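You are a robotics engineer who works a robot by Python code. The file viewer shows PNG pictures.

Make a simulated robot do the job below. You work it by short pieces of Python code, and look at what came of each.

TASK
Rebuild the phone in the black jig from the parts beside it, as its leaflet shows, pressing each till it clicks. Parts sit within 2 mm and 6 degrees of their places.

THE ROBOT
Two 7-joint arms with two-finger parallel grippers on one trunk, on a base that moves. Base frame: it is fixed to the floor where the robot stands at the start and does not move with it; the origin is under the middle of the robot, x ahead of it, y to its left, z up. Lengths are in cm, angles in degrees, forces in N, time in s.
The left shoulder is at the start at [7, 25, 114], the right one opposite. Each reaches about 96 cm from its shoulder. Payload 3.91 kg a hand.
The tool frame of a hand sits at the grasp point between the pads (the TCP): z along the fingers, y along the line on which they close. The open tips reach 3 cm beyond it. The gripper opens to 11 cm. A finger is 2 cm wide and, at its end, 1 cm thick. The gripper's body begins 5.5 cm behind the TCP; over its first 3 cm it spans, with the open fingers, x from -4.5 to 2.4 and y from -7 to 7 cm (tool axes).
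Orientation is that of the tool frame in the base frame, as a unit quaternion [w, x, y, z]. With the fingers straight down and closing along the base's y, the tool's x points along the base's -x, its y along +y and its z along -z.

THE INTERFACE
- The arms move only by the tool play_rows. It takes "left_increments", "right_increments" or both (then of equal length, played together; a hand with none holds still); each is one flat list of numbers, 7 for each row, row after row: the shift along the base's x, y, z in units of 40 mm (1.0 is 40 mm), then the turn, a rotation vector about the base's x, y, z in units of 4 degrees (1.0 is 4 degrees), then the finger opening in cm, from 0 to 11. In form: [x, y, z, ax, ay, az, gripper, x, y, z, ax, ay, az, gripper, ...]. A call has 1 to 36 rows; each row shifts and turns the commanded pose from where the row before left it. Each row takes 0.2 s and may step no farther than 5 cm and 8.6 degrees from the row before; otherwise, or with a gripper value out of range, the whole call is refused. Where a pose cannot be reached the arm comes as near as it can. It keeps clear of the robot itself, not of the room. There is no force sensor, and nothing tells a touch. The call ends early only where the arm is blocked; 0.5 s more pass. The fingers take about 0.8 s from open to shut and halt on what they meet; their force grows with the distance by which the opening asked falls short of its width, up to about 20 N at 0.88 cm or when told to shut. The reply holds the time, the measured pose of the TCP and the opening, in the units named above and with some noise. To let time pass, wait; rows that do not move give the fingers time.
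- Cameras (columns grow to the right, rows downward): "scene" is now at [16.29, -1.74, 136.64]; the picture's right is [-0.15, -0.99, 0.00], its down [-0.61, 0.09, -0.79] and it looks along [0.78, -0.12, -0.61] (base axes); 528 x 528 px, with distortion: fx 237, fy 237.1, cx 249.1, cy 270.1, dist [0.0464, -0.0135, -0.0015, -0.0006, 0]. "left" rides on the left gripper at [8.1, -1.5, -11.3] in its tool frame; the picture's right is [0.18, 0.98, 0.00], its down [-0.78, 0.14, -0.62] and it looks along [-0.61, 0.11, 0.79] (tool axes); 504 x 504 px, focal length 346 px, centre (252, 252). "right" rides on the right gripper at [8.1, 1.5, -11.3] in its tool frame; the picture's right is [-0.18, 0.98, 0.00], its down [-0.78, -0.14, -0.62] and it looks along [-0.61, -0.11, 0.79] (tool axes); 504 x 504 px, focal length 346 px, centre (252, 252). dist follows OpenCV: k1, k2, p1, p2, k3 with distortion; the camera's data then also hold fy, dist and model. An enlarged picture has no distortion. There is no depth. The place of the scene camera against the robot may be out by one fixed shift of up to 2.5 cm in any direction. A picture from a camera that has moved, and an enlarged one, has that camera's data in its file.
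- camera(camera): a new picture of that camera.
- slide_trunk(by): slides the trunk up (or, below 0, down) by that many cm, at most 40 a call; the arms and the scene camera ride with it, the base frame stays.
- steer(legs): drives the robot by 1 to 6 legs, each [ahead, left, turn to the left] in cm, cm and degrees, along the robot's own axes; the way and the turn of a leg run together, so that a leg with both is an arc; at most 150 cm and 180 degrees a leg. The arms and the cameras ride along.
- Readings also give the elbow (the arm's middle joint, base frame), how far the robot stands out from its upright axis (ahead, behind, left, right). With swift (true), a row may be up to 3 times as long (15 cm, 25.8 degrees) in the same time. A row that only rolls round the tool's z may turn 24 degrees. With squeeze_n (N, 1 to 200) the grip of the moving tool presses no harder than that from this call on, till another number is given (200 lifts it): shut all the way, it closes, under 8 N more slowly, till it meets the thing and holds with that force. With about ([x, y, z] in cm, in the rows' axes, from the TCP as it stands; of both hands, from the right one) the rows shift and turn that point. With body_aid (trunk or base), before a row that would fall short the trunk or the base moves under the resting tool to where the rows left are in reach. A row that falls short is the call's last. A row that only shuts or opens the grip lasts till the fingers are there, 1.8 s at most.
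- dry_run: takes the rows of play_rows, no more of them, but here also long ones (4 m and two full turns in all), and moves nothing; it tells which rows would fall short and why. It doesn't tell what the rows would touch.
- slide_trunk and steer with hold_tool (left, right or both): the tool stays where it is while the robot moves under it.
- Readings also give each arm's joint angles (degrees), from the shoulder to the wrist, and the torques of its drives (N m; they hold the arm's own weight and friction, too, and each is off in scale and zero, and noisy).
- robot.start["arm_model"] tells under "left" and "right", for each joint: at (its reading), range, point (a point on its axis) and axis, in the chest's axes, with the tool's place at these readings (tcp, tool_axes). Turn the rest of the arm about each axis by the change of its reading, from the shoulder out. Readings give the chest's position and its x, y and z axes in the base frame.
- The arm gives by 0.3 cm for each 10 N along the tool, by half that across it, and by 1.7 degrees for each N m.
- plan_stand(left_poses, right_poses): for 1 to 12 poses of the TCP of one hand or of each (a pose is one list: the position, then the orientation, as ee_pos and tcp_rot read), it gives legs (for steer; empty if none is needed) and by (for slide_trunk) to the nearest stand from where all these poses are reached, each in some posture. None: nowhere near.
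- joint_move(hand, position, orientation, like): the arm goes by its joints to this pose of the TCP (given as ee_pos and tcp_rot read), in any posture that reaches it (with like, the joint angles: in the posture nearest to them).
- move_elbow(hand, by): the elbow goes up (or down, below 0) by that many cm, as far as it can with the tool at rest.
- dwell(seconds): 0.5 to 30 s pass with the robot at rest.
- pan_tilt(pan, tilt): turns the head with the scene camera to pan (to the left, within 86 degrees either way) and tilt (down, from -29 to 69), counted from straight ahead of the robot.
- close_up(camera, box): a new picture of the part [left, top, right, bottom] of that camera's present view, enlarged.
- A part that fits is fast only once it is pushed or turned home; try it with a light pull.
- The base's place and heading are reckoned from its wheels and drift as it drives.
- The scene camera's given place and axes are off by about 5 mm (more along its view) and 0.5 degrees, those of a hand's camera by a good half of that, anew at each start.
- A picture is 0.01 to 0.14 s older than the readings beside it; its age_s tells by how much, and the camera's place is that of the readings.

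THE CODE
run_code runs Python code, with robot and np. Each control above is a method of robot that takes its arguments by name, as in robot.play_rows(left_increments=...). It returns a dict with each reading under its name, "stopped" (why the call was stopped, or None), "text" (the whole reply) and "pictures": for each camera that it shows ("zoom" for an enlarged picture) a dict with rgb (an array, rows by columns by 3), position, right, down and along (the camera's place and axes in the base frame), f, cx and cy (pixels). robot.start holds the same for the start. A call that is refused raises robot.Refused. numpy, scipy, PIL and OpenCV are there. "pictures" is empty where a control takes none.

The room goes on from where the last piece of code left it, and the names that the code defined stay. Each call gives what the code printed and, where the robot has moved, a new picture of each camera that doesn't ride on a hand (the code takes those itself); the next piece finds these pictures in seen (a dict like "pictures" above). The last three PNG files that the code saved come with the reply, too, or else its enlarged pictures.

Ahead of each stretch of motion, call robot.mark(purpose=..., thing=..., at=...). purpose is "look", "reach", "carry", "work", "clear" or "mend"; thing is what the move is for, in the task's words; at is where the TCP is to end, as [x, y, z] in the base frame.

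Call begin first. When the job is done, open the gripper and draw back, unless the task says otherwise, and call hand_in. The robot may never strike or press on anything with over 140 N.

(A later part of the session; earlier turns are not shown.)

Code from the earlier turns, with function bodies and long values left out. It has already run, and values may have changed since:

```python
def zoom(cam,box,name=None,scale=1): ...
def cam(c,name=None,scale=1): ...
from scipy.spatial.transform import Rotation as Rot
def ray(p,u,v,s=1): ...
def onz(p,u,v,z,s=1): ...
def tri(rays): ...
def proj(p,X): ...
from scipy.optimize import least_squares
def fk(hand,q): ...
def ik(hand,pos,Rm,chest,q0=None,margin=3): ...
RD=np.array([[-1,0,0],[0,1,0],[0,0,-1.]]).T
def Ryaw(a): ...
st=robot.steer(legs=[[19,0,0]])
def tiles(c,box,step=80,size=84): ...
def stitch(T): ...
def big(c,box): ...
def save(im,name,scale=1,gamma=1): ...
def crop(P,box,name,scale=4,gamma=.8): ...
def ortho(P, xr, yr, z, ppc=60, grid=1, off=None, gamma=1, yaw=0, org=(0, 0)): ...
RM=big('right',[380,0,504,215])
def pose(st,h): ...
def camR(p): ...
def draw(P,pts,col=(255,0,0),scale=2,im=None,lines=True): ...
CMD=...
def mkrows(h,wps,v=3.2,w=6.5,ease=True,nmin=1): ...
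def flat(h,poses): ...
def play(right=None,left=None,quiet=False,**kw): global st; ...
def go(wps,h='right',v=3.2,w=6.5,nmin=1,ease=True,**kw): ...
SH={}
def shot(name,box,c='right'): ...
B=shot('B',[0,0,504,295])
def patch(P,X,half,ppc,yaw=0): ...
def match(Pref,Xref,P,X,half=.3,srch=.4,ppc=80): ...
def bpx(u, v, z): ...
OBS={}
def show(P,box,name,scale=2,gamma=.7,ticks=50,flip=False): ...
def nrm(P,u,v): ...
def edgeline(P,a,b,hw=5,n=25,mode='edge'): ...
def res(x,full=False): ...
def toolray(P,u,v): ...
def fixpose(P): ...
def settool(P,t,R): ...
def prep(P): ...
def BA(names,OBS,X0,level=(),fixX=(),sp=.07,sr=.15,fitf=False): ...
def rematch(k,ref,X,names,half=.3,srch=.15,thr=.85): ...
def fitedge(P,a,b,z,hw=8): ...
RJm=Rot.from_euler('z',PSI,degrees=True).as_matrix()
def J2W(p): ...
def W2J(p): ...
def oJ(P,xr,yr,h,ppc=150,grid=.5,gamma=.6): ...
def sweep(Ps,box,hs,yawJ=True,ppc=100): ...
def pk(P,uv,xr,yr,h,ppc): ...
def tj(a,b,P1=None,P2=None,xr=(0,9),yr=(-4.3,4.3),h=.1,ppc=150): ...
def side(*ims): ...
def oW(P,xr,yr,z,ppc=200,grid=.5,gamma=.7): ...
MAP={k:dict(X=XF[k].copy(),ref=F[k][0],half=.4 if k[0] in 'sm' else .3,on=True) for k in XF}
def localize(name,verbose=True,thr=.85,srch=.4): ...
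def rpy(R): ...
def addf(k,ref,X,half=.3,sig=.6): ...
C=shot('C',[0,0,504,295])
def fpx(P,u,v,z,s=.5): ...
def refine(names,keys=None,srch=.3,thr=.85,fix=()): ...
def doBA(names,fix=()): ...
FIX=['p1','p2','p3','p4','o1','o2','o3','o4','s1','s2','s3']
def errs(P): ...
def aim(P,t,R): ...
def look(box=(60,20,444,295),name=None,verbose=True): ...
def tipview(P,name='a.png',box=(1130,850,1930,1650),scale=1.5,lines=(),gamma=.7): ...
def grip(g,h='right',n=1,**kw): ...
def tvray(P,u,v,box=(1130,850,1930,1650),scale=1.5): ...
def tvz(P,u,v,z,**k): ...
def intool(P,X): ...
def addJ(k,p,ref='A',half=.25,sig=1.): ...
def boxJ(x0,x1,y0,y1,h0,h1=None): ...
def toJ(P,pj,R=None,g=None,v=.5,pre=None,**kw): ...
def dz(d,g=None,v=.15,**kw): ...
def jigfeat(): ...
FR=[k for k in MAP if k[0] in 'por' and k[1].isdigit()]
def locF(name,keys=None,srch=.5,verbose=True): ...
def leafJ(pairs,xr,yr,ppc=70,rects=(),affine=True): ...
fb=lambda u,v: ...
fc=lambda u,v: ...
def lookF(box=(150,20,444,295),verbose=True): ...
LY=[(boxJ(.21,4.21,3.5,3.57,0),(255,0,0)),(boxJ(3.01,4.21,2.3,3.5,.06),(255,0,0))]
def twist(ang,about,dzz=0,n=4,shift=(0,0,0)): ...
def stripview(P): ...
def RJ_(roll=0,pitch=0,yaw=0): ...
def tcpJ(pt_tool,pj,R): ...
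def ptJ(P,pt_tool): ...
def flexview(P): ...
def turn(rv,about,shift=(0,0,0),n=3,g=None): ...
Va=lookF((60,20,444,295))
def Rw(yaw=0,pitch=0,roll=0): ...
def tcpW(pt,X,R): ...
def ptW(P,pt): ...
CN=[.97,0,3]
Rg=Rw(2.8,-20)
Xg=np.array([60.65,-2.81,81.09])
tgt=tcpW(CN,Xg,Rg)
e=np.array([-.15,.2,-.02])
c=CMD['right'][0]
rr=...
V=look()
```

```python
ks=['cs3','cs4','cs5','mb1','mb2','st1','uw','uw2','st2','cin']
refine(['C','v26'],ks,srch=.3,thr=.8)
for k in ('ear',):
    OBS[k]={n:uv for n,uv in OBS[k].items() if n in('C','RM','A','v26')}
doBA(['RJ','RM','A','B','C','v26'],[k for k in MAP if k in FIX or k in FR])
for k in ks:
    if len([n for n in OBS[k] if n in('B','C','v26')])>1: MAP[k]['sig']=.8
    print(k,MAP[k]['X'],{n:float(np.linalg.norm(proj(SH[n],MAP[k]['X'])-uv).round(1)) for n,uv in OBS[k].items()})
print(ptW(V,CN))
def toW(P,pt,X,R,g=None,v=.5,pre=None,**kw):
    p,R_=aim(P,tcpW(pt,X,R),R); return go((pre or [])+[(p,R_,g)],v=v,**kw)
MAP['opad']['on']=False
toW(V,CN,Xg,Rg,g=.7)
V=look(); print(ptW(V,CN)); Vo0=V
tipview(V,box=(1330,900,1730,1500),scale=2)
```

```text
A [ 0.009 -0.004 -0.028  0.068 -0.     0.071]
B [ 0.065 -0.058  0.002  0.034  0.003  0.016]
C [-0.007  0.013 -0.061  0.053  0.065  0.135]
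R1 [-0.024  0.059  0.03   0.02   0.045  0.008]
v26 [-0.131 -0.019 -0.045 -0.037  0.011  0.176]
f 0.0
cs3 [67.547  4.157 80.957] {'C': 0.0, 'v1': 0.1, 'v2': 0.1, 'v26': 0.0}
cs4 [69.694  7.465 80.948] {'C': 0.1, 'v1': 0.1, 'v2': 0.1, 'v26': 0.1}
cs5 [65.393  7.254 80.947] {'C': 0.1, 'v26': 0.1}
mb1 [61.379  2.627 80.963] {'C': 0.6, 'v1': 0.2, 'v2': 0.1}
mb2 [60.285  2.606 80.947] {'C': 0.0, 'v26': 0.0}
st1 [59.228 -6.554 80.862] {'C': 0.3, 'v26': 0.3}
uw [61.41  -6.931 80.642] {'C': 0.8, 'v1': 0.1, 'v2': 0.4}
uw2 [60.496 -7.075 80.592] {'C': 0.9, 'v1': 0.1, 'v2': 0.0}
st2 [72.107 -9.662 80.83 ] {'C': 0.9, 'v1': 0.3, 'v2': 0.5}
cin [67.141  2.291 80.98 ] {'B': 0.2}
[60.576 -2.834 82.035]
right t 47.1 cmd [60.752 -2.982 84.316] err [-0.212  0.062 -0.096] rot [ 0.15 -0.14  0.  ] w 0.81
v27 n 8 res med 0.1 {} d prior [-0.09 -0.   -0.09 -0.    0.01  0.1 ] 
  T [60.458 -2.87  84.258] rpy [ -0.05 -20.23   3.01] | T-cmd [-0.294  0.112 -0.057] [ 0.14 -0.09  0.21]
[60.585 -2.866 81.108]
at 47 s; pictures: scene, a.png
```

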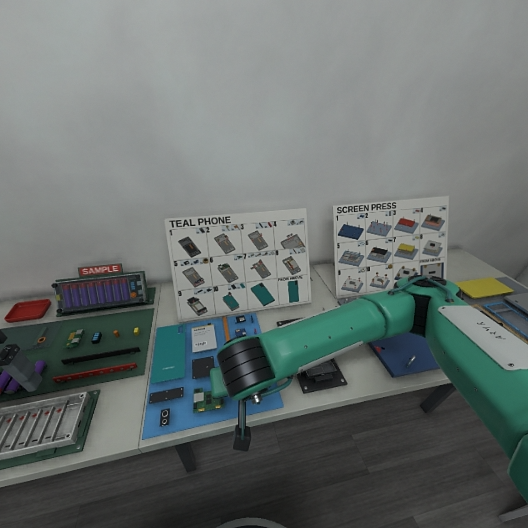

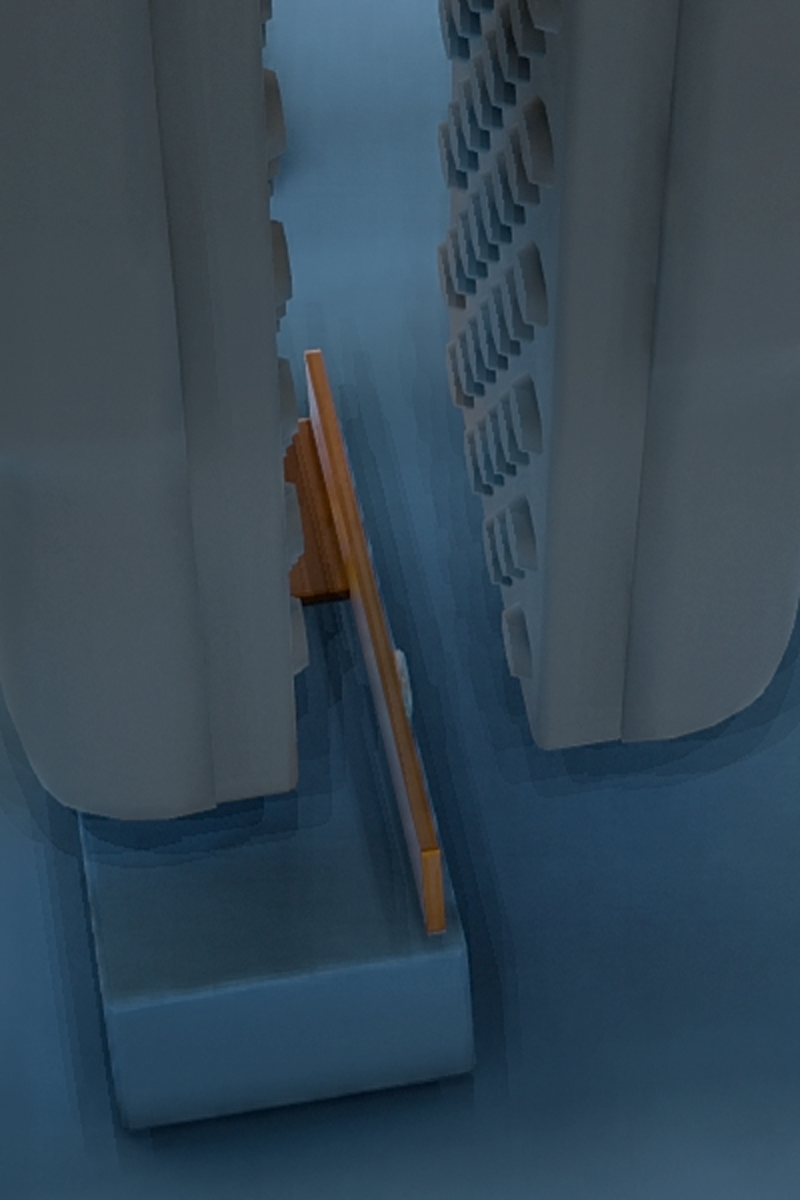

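```python
kw=dict(box=(1330,900,1730,1500),scale=2)
for uv,z in(((431,851),81.31),((435.5,932),80.89),((313,351),81.31)): print(tvz(V,*uv,z,**kw))
grip(0,squeeze_n=8)
V=look(); print(ptW(V,CN)); Vo1=V
save(side(tipview(Vo0,None,**kw),tipview(V,None,**kw)),'a.png')
```

```text
[59.906 -2.85  81.31 ]
[59.906 -2.843 80.89 ]
[63.099 -2.689 81.31 ]
right t 52.3 cmd [60.752 -2.982 84.316] err [-0.242  0.162 -0.006] rot [ 0.02 -0.14  0.1 ] w 0.06
v28 n 8 res med 0.1 {} d prior [-0.05 -0.07 -0.07  0.02  0.05  0.09] 
  T [60.525 -2.874 84.27 ] rpy [ -0.1  -20.19   3.02] | T-cmd [-0.227  0.108 -0.045] [ 0.09 -0.05  0.2 ]
[60.65  -2.872 81.12 ]
at 52 s; pictures: scene, a.png
```

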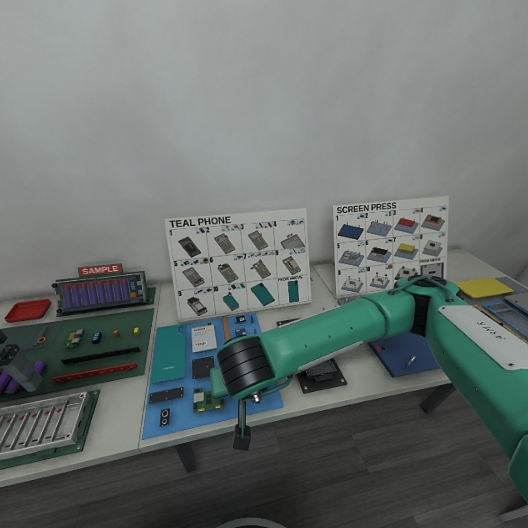

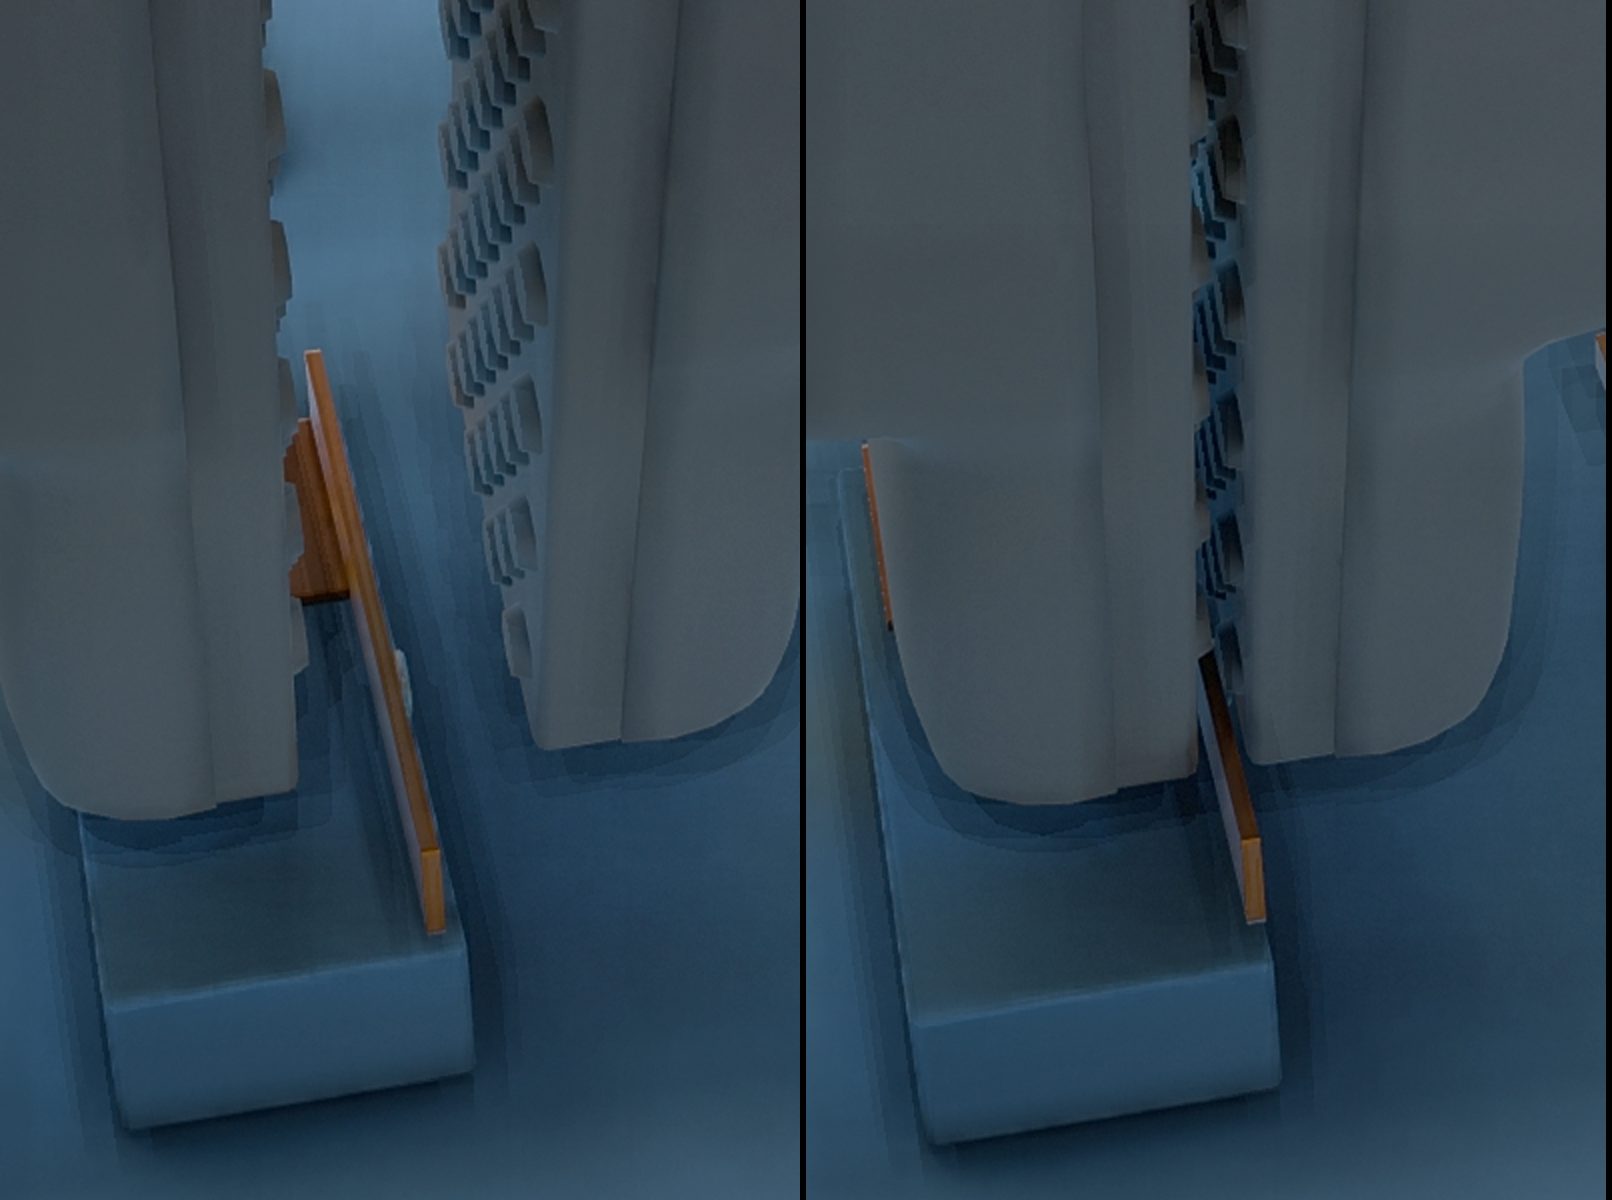

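```python
def fitpart(obs,t0,R0,sig=(.2,.2,.2,5,5,5),extra=None,px=.7):
    """obs: list of (model point, (origin, dir)); returns pose near the prior"""
    def f(x):
        R=Rot.from_rotvec(np.radians(x[3:])).as_matrix()@R0; t=t0+x[:3]; r=[]
        for m,(o,d) in obs:
            w=t+R@np.array(m,float)-o; r+=list(np.cross(w,d)/np.linalg.norm(w)*2074/px)
        r+=list(x/np.array(sig))
        if extra: r+=list(extra(t,R))
        return np.array(r)
    s=least_squares(f,np.zeros(6)); print('fit d',s.x.round(3),'res',np.abs(s.fun[:3*len(obs)]).max().round(1))
    return t0+s.x[:3],Rot.from_rotvec(np.radians(s.x[3:])).as_matrix()@R0
Rz_=lambda a:Rot.from_euler('z',a,degrees=True).as_matrix()
ob=[((0,0,.42),tvray(V,1251-806,838,**kw)),((0,0,0),tvray(V,1256-806,921,**kw)),((3.2,1.225,.05),tvray(V,863-806,445,**kw)),((2.0,1.225,.05),tvray(V,887-806,622,**kw))]
for sg in((.01,.2,.2,5,5,5),(.2,.2,.01,5,5,5),(.2,.2,.2,5,5,5)):
    t_,R_=fitpart(ob,np.array([59.906,-2.846,80.89]),Rz_(2.85),sg); print(intool(V,t_),intool(V,t_+R_@[1.15,0,0]),(t_+R_@[3.2,0,0]))
save(side(tipview(V,None,box=(1660,1150,1760,1310),scale=7,gamma=.5),tipview(V,None,box=(1460,1010,1560,1170),scale=7,gamma=.5)),'a.png')
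```

```text
fit d [-0.    -0.06   0.127 -0.154  0.2   -0.07 ] res 0.8
[1.705 0.005 2.839] [0.627 0.001 3.24 ] [63.102 -2.751 81.006]
fit d [ 0.13  -0.067  0.002  0.2   -0.173  0.192] res 1.0
[ 1.626 -0.008  3.002] [ 0.546 -0.007  3.396] [63.232 -2.743 80.902]
fit d [-0.003 -0.06   0.13  -0.162  0.209 -0.077] res 0.8
[1.707 0.005 2.835] [0.629 0.001 3.236] [63.099 -2.751 81.008]
at 52 s; pictures: a.png
```

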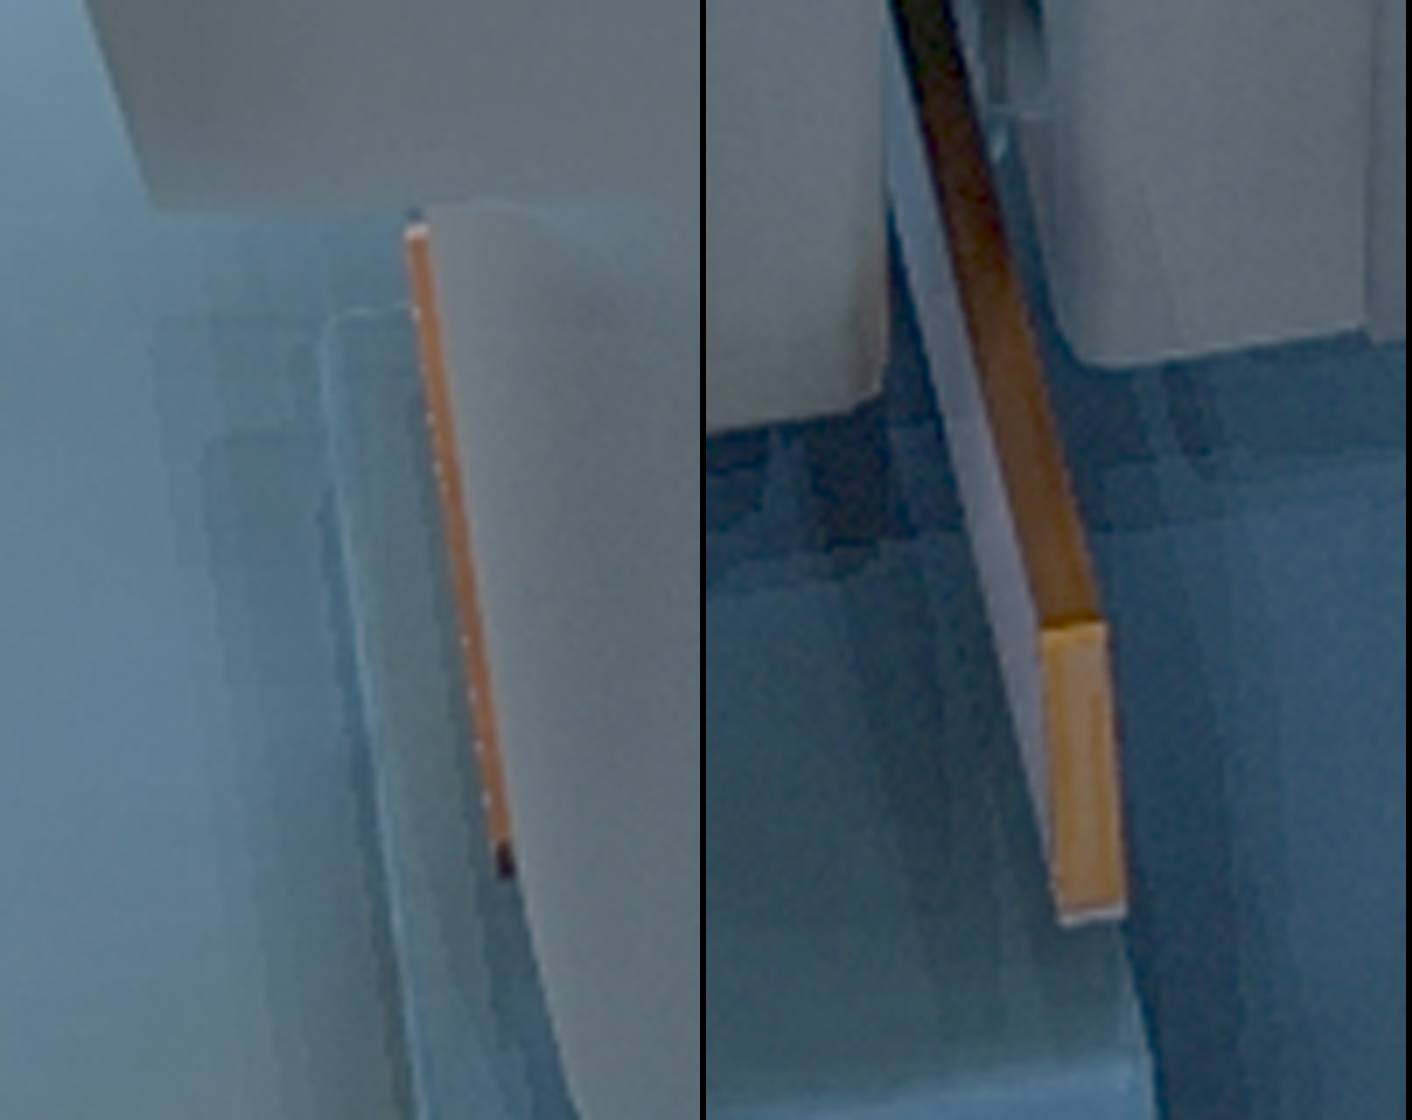

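```python
ON=[1.666,0,2.92]; Ro=RJ_(pitch=-20.2,yaw=.1,roll=0)
pj=tcpJ(ON,[1.02,-3.525,.12],Ro); tgt=J2W(pj); print(pj)
e=np.array([-.13,.05,0]); c=CMD['right'][0]
robot.mark(purpose="carry",thing="orange side-key flex",at=tgt.round(2).tolist())
go([(c+[0,0,1.3],None,None),(c+[1,-2.5,2.9],None,None),(tgt-e+[-.5,1.5,1.9],Ro,None),(tgt-e+[0,0,.75],None,None)],v=2.8)
V=lookF((60,20,444,295)); print(V['T'][0]-V['cmd'][0],ptJ(V,ON),ptJ(V,CN))
LO=[(boxJ(1.02,4.22,-3.56,-3.49,0),(255,0,0)),(boxJ(3.02,4.22,-3.49,-2.3,.05),(255,0,0))]
tipview(V,lines=LO,**kw)
```

```text
[ 1.575 -3.524  3.436]
right t 55.1 cmd [ 70.768 -25.836  85.966] err [-0.158  0.086 -0.176] rot [-0.05 -0.08 -0.07] w 0.06
v29 frame: n 14 res 0.5 J [ 1.492 -3.538  4.16 ] rpy [  0.03 -20.15   0.08] d prior [-0.13 -0.04  0.04  0.1   0.06  0.03]
[-0.212  0.032 -0.026] [ 0.934 -3.538  0.845] [ 1.615 -3.537  1.01 ]
at 55 s; pictures: scene, a.png
```

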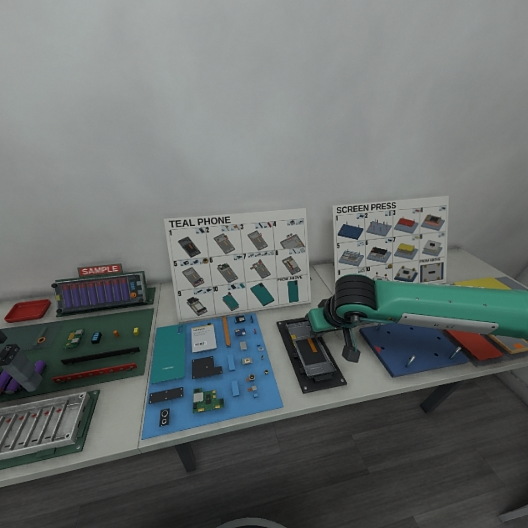

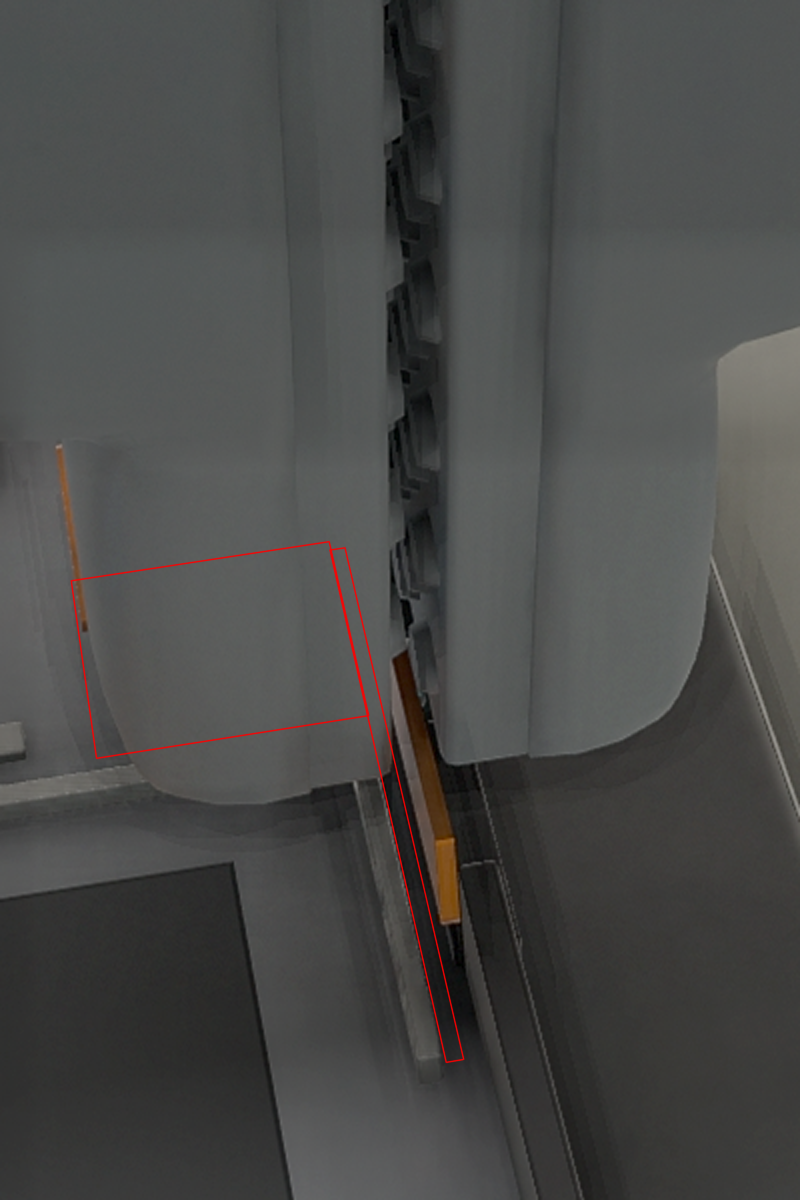

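```python
def toP(P,pt,pj,R,**kw): return toJ(P,tcpJ(pt,pj,R),R=R,**kw)
toP(V,ON,[1.03,-3.52,.33],Ro,v=.3)
V=lookF((150,20,444,295)); q=ptJ(V,ON); print(V['T'][0]-V['cmd'][0],q,ptJ(V,CN))
i1=tipview(V,None,lines=LO,**kw)
if abs(q[1]+3.525)<.05:
    toP(V,ON,[1.02,-3.522,-.03],Ro,v=.15)
    V=lookF((150,20,444,295)); q=ptJ(V,ON); print(V['T'][0]-V['cmd'][0],q,ptJ(V,CN),st['right_joint torques'])
save(side(i1,tipview(V,None,lines=LO,**kw)),'a.png')
```

```text
right t 56.0 cmd [ 70.86  -25.812  85.451] err [-0.19   0.042 -0.021] rot [ 0.08  0.08 -0.06] w 0.06
v30 frame: n 13 res 0.7 J [ 1.527 -3.474  3.698] rpy [  0.05 -20.12   0.03] d prior [-0.09  0.05 -0.01 -0.01  0.04  0.01]
[-0.273  0.074  0.027] [ 0.967 -3.471  0.383] [ 1.648 -3.471  0.548]
at 56 s; pictures: scene, a.png
```

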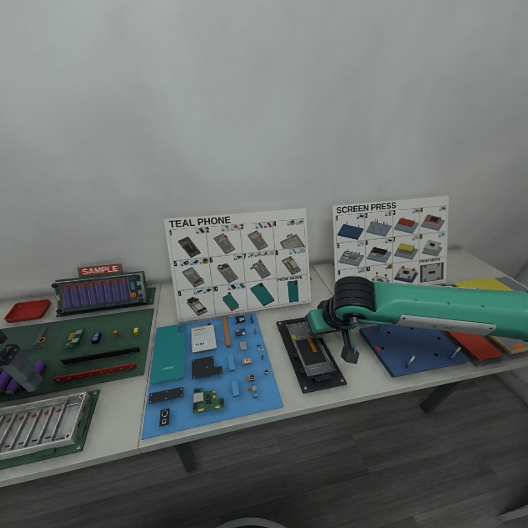

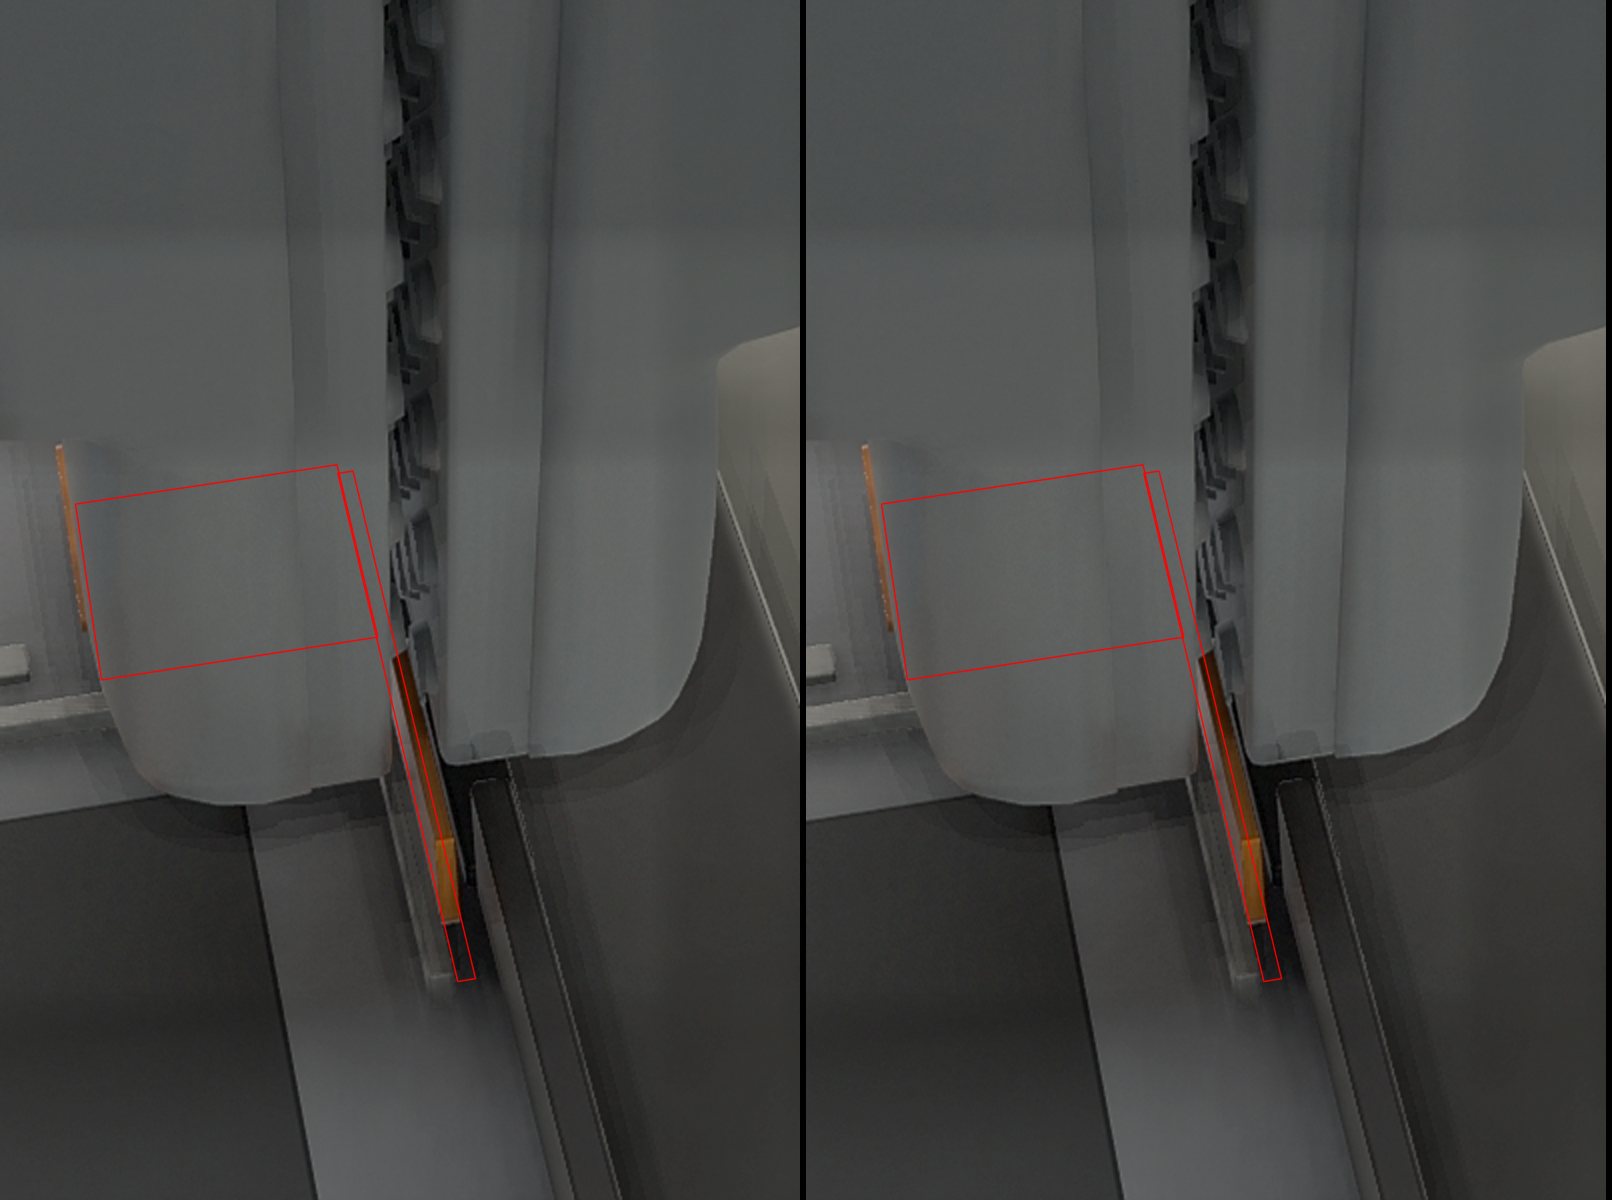

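```python
toP(V,ON,[1.02,-3.53,.25],Ro,v=.15)
V=lookF((150,20,444,295)); q=ptJ(V,ON); print(V['T'][0]-V['cmd'][0],q,ptJ(V,CN))
i1=tipview(V,None,lines=LO,**kw)
if abs(q[1]+3.527)<.035:
    dz(-(q[2]+.03),v=.15)
    V=lookF((150,20,444,295)); q=ptJ(V,ON); print(V['T'][0]-V['cmd'][0],q,ptJ(V,CN),st['right_joint torques'])
save(side(i1,tipview(V,None,lines=LO,**kw)),'a.png')
```

```text
right t 56.8 cmd [ 70.911 -25.865  85.319] err [-0.321  0.115 -0.089] rot [ 0.13  0.05 -0.12] w 0.06
v31 frame: n 13 res 0.5 J [ 1.58  -3.533  3.523] rpy [  0.05 -20.16  -0.07] d prior [-0.04 -0.06 -0.01  0.06  0.08 -0.09]
[-0.268  0.071 -0.016] [ 1.022 -3.529  0.208] [ 1.703 -3.53   0.372]
right t 57.9 cmd [ 70.911 -25.865  85.081] err [-0.221  0.085  0.099] rot [-0.08 -0.07 -0.27] w 0.06
v32 frame: n 13 res 0.5 J [ 1.544 -3.536  3.434] rpy [ -0.03 -20.26  -0.08] d prior [-0.15 -0.03 -0.    0.08  0.06 -0.05]
[-0.304  0.066  0.133] [ 0.992 -3.537  0.118] [ 1.672 -3.538  0.284] [14.56, 3.06, 8.36, 2.1, -0.4, -0.36, 0.01]
at 58 s; pictures: scene, a.png
```

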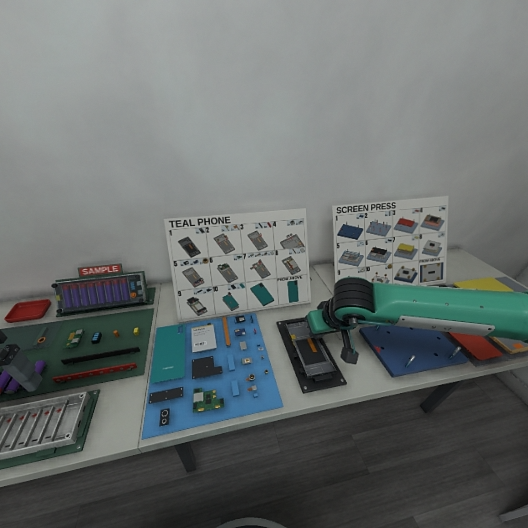

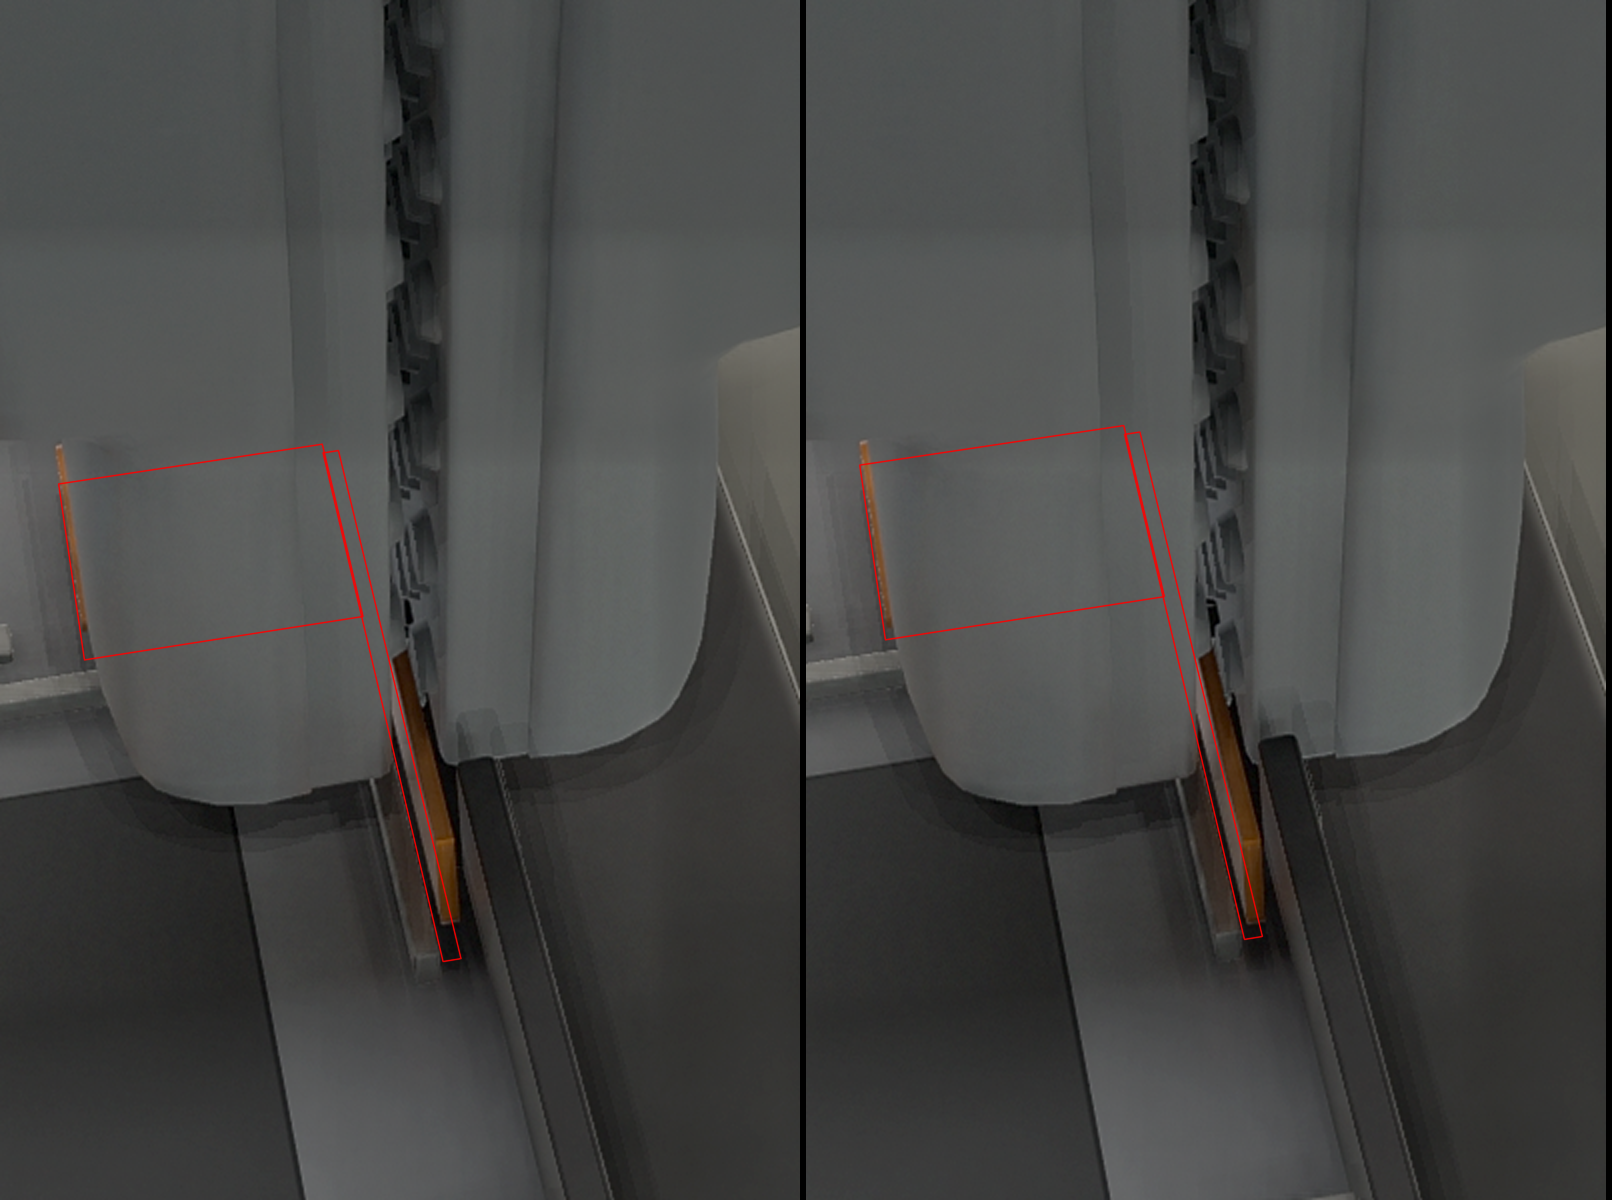

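```python
robot.mark(purpose="work",thing="press the orange side-key flex home on its tab",at=J2W(tcpJ(CN,[3.15,-3.56,.06],Ro)).round(2).tolist())
dz(.11)
grip(1.0)
Vr=lookF((150,20,444,295))
c=CMD['right'][0]
toP(Vr,CN,[3.17,-3.56,.45],Ro,pre=[(c+[0,0,.5],None,None),(c+RJm@[1.4,0,.55],None,None)],v=.7)
V=lookF((150,20,444,295)); print(V['T'][0]-V['cmd'][0],ptJ(V,CN))
save(side(tipview(Vr,None,lines=LO,**kw),tipview(V,None,lines=LO,box=(1330,750,1730,1350),scale=2)),'a.png')
```

```text
right t 58.5 cmd [ 70.911 -25.865  85.191] err [-0.231  0.125 -0.031] rot [ 0.03  0.05 -0.25] w 0.06
right t 59.1 cmd [ 70.911 -25.865  85.191] err [-0.161 -0.015 -0.041] rot [ 0.02 -0.07 -0.14] w 0.92
v33 frame: n 11 res 0.7 J [ 1.627 -3.541  3.373] rpy [  0.01 -20.35   0.25] d prior [-0.08  0.02 -0.04  0.06  0.01  0.26]
right t 60.4 cmd [ 72.327 -25.814  85.418] err [-0.337 -0.026  0.022] rot [ 0.04 -0.22  0.01] w 0.92
v34 frame: n 12 res 0.4 J [ 3.    -3.585  3.646] rpy [ -0.05 -20.32   0.28] d prior [-0.03 -0.   -0.03 -0.01  0.05  0.2 ]
[-0.264  0.038  0.008] [ 3.132 -3.588  0.496]
at 60 s; pictures: scene, a.png
```

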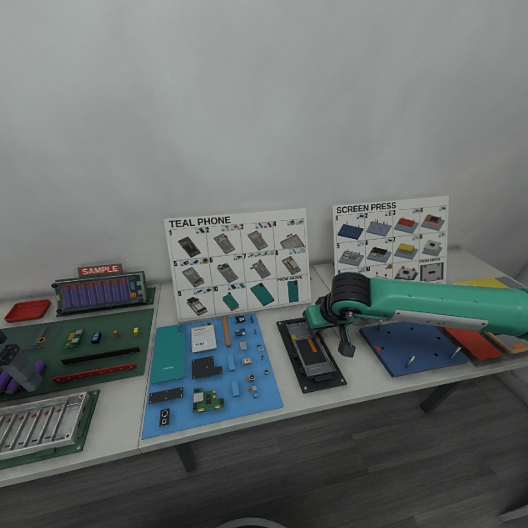

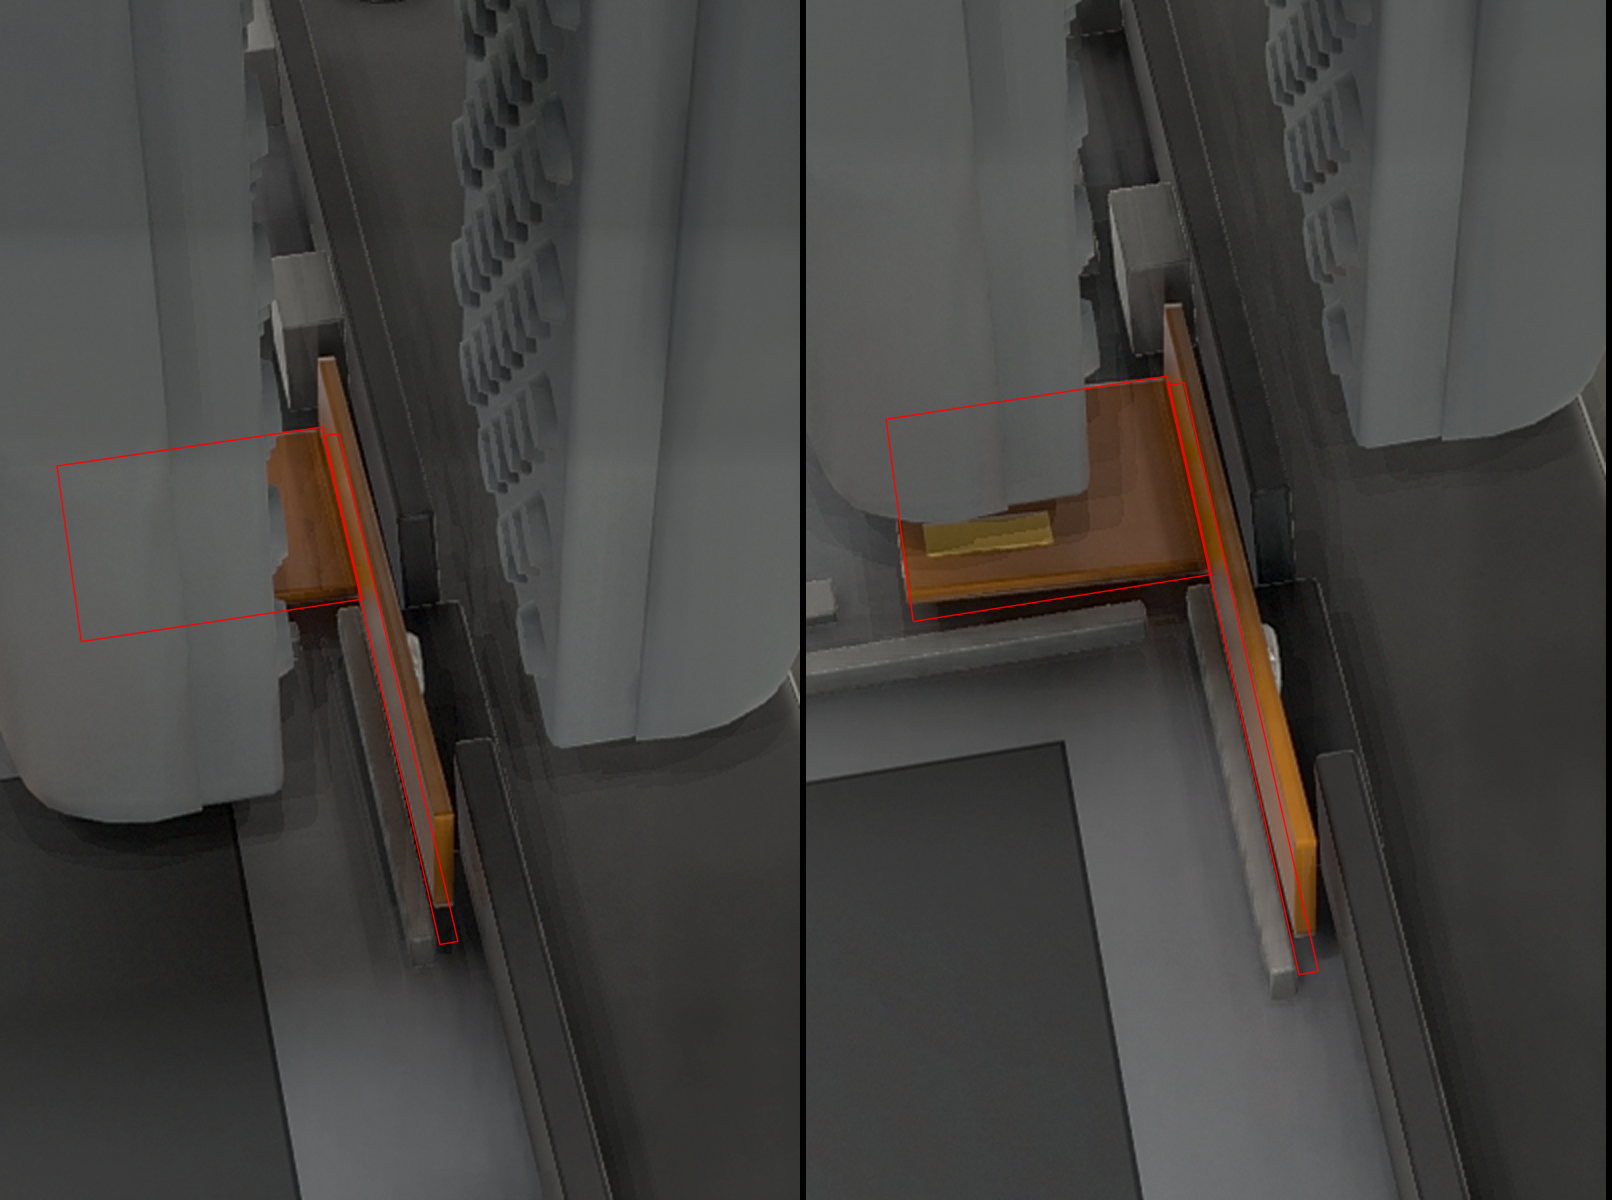

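```python
ims=[]
def near_end(P): return oJ(P,(.7,1.9),(-3.8,-3.2),.42,300,grid=.1,gamma=.55)
ims.append(near_end(V)); e0=(V['T'][0]-V['cmd'][0])[2]
for d in(-.62,-.15,-.15):
    dz(d,v=.2,quiet=True); V=lookF((150,20,444,295),verbose=False)
    print(st['time'],'F %.1f'%(((V['T'][0]-V['cmd'][0])[2]-e0)/.03),ptJ(V,CN),st['right_joint torques']); ims.append(near_end(V))
    if ptJ(V,CN)[2]<.06: break
save(side(*ims),'a.png'); tipview(V,'b.png',lines=LO,box=(1330,750,1730,1350),scale=2)
```

```text
61.6 F 8.4 [ 3.228 -3.558  0.13 ] [13.51, 1.98, 6.93, 2.49, 0.15, -0.28, 0.1]
62.0 F 13.1 [ 3.228 -3.552  0.12 ] [12.23, 2.15, 6.32, 2.55, 0.3, -0.35, 0.06]
62.3 F 18.1 [ 3.226 -3.548  0.118] [11.81, 1.39, 5.62, 2.12, 0.32, -0.34, 0.12]
at 62 s; pictures: scene, a.png, b.png
```

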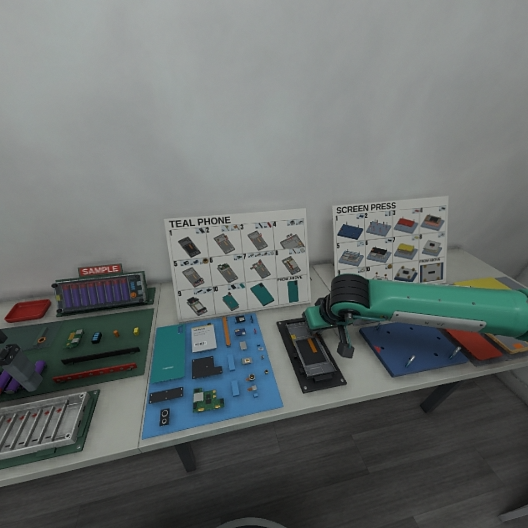

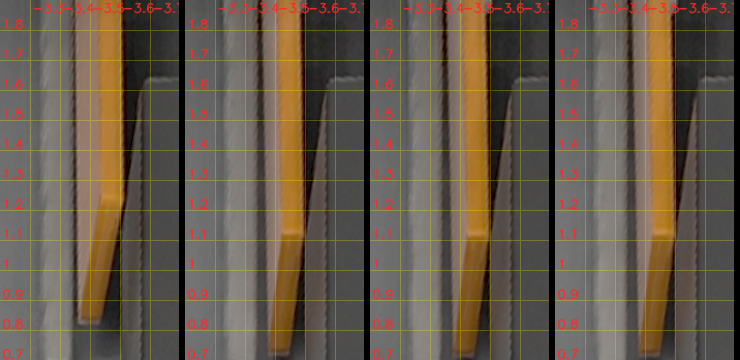

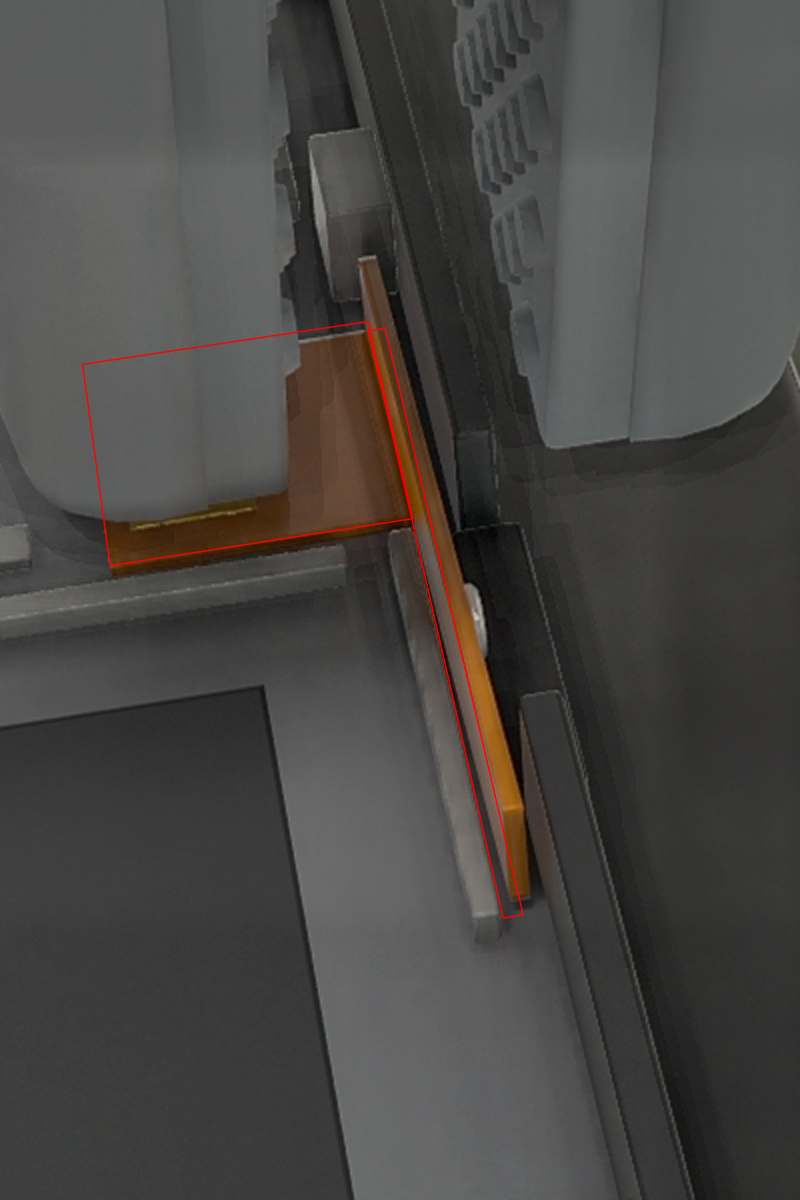

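```python
ims=[near_end(V)]
for d in(-.15,-.15):
    dz(d,v=.2,quiet=True); V=lookF((150,20,444,295),verbose=False)
    print(st['time'],'F %.1f'%(((V['T'][0]-V['cmd'][0])[2]-e0)/.03),ptJ(V,CN),st['right_joint torques']); ims.append(near_end(V))
    if ptJ(V,CN)[2]<.09: break
save(side(*ims),'a.png'); tipview(V,'b.png',lines=LO,box=(1330,750,1730,1350),scale=2)
```

```text
62.7 F 22.8 [ 3.225 -3.539  0.11 ] [9.94, 1.25, 3.92, 2.44, 0.59, -0.35, 0.0]
63.0 F 27.5 [ 3.227 -3.536  0.103] [8.63, 1.3, 3.48, 1.56, 0.65, -0.39, 0.07]
at 63 s; pictures: scene, a.png, b.png
```

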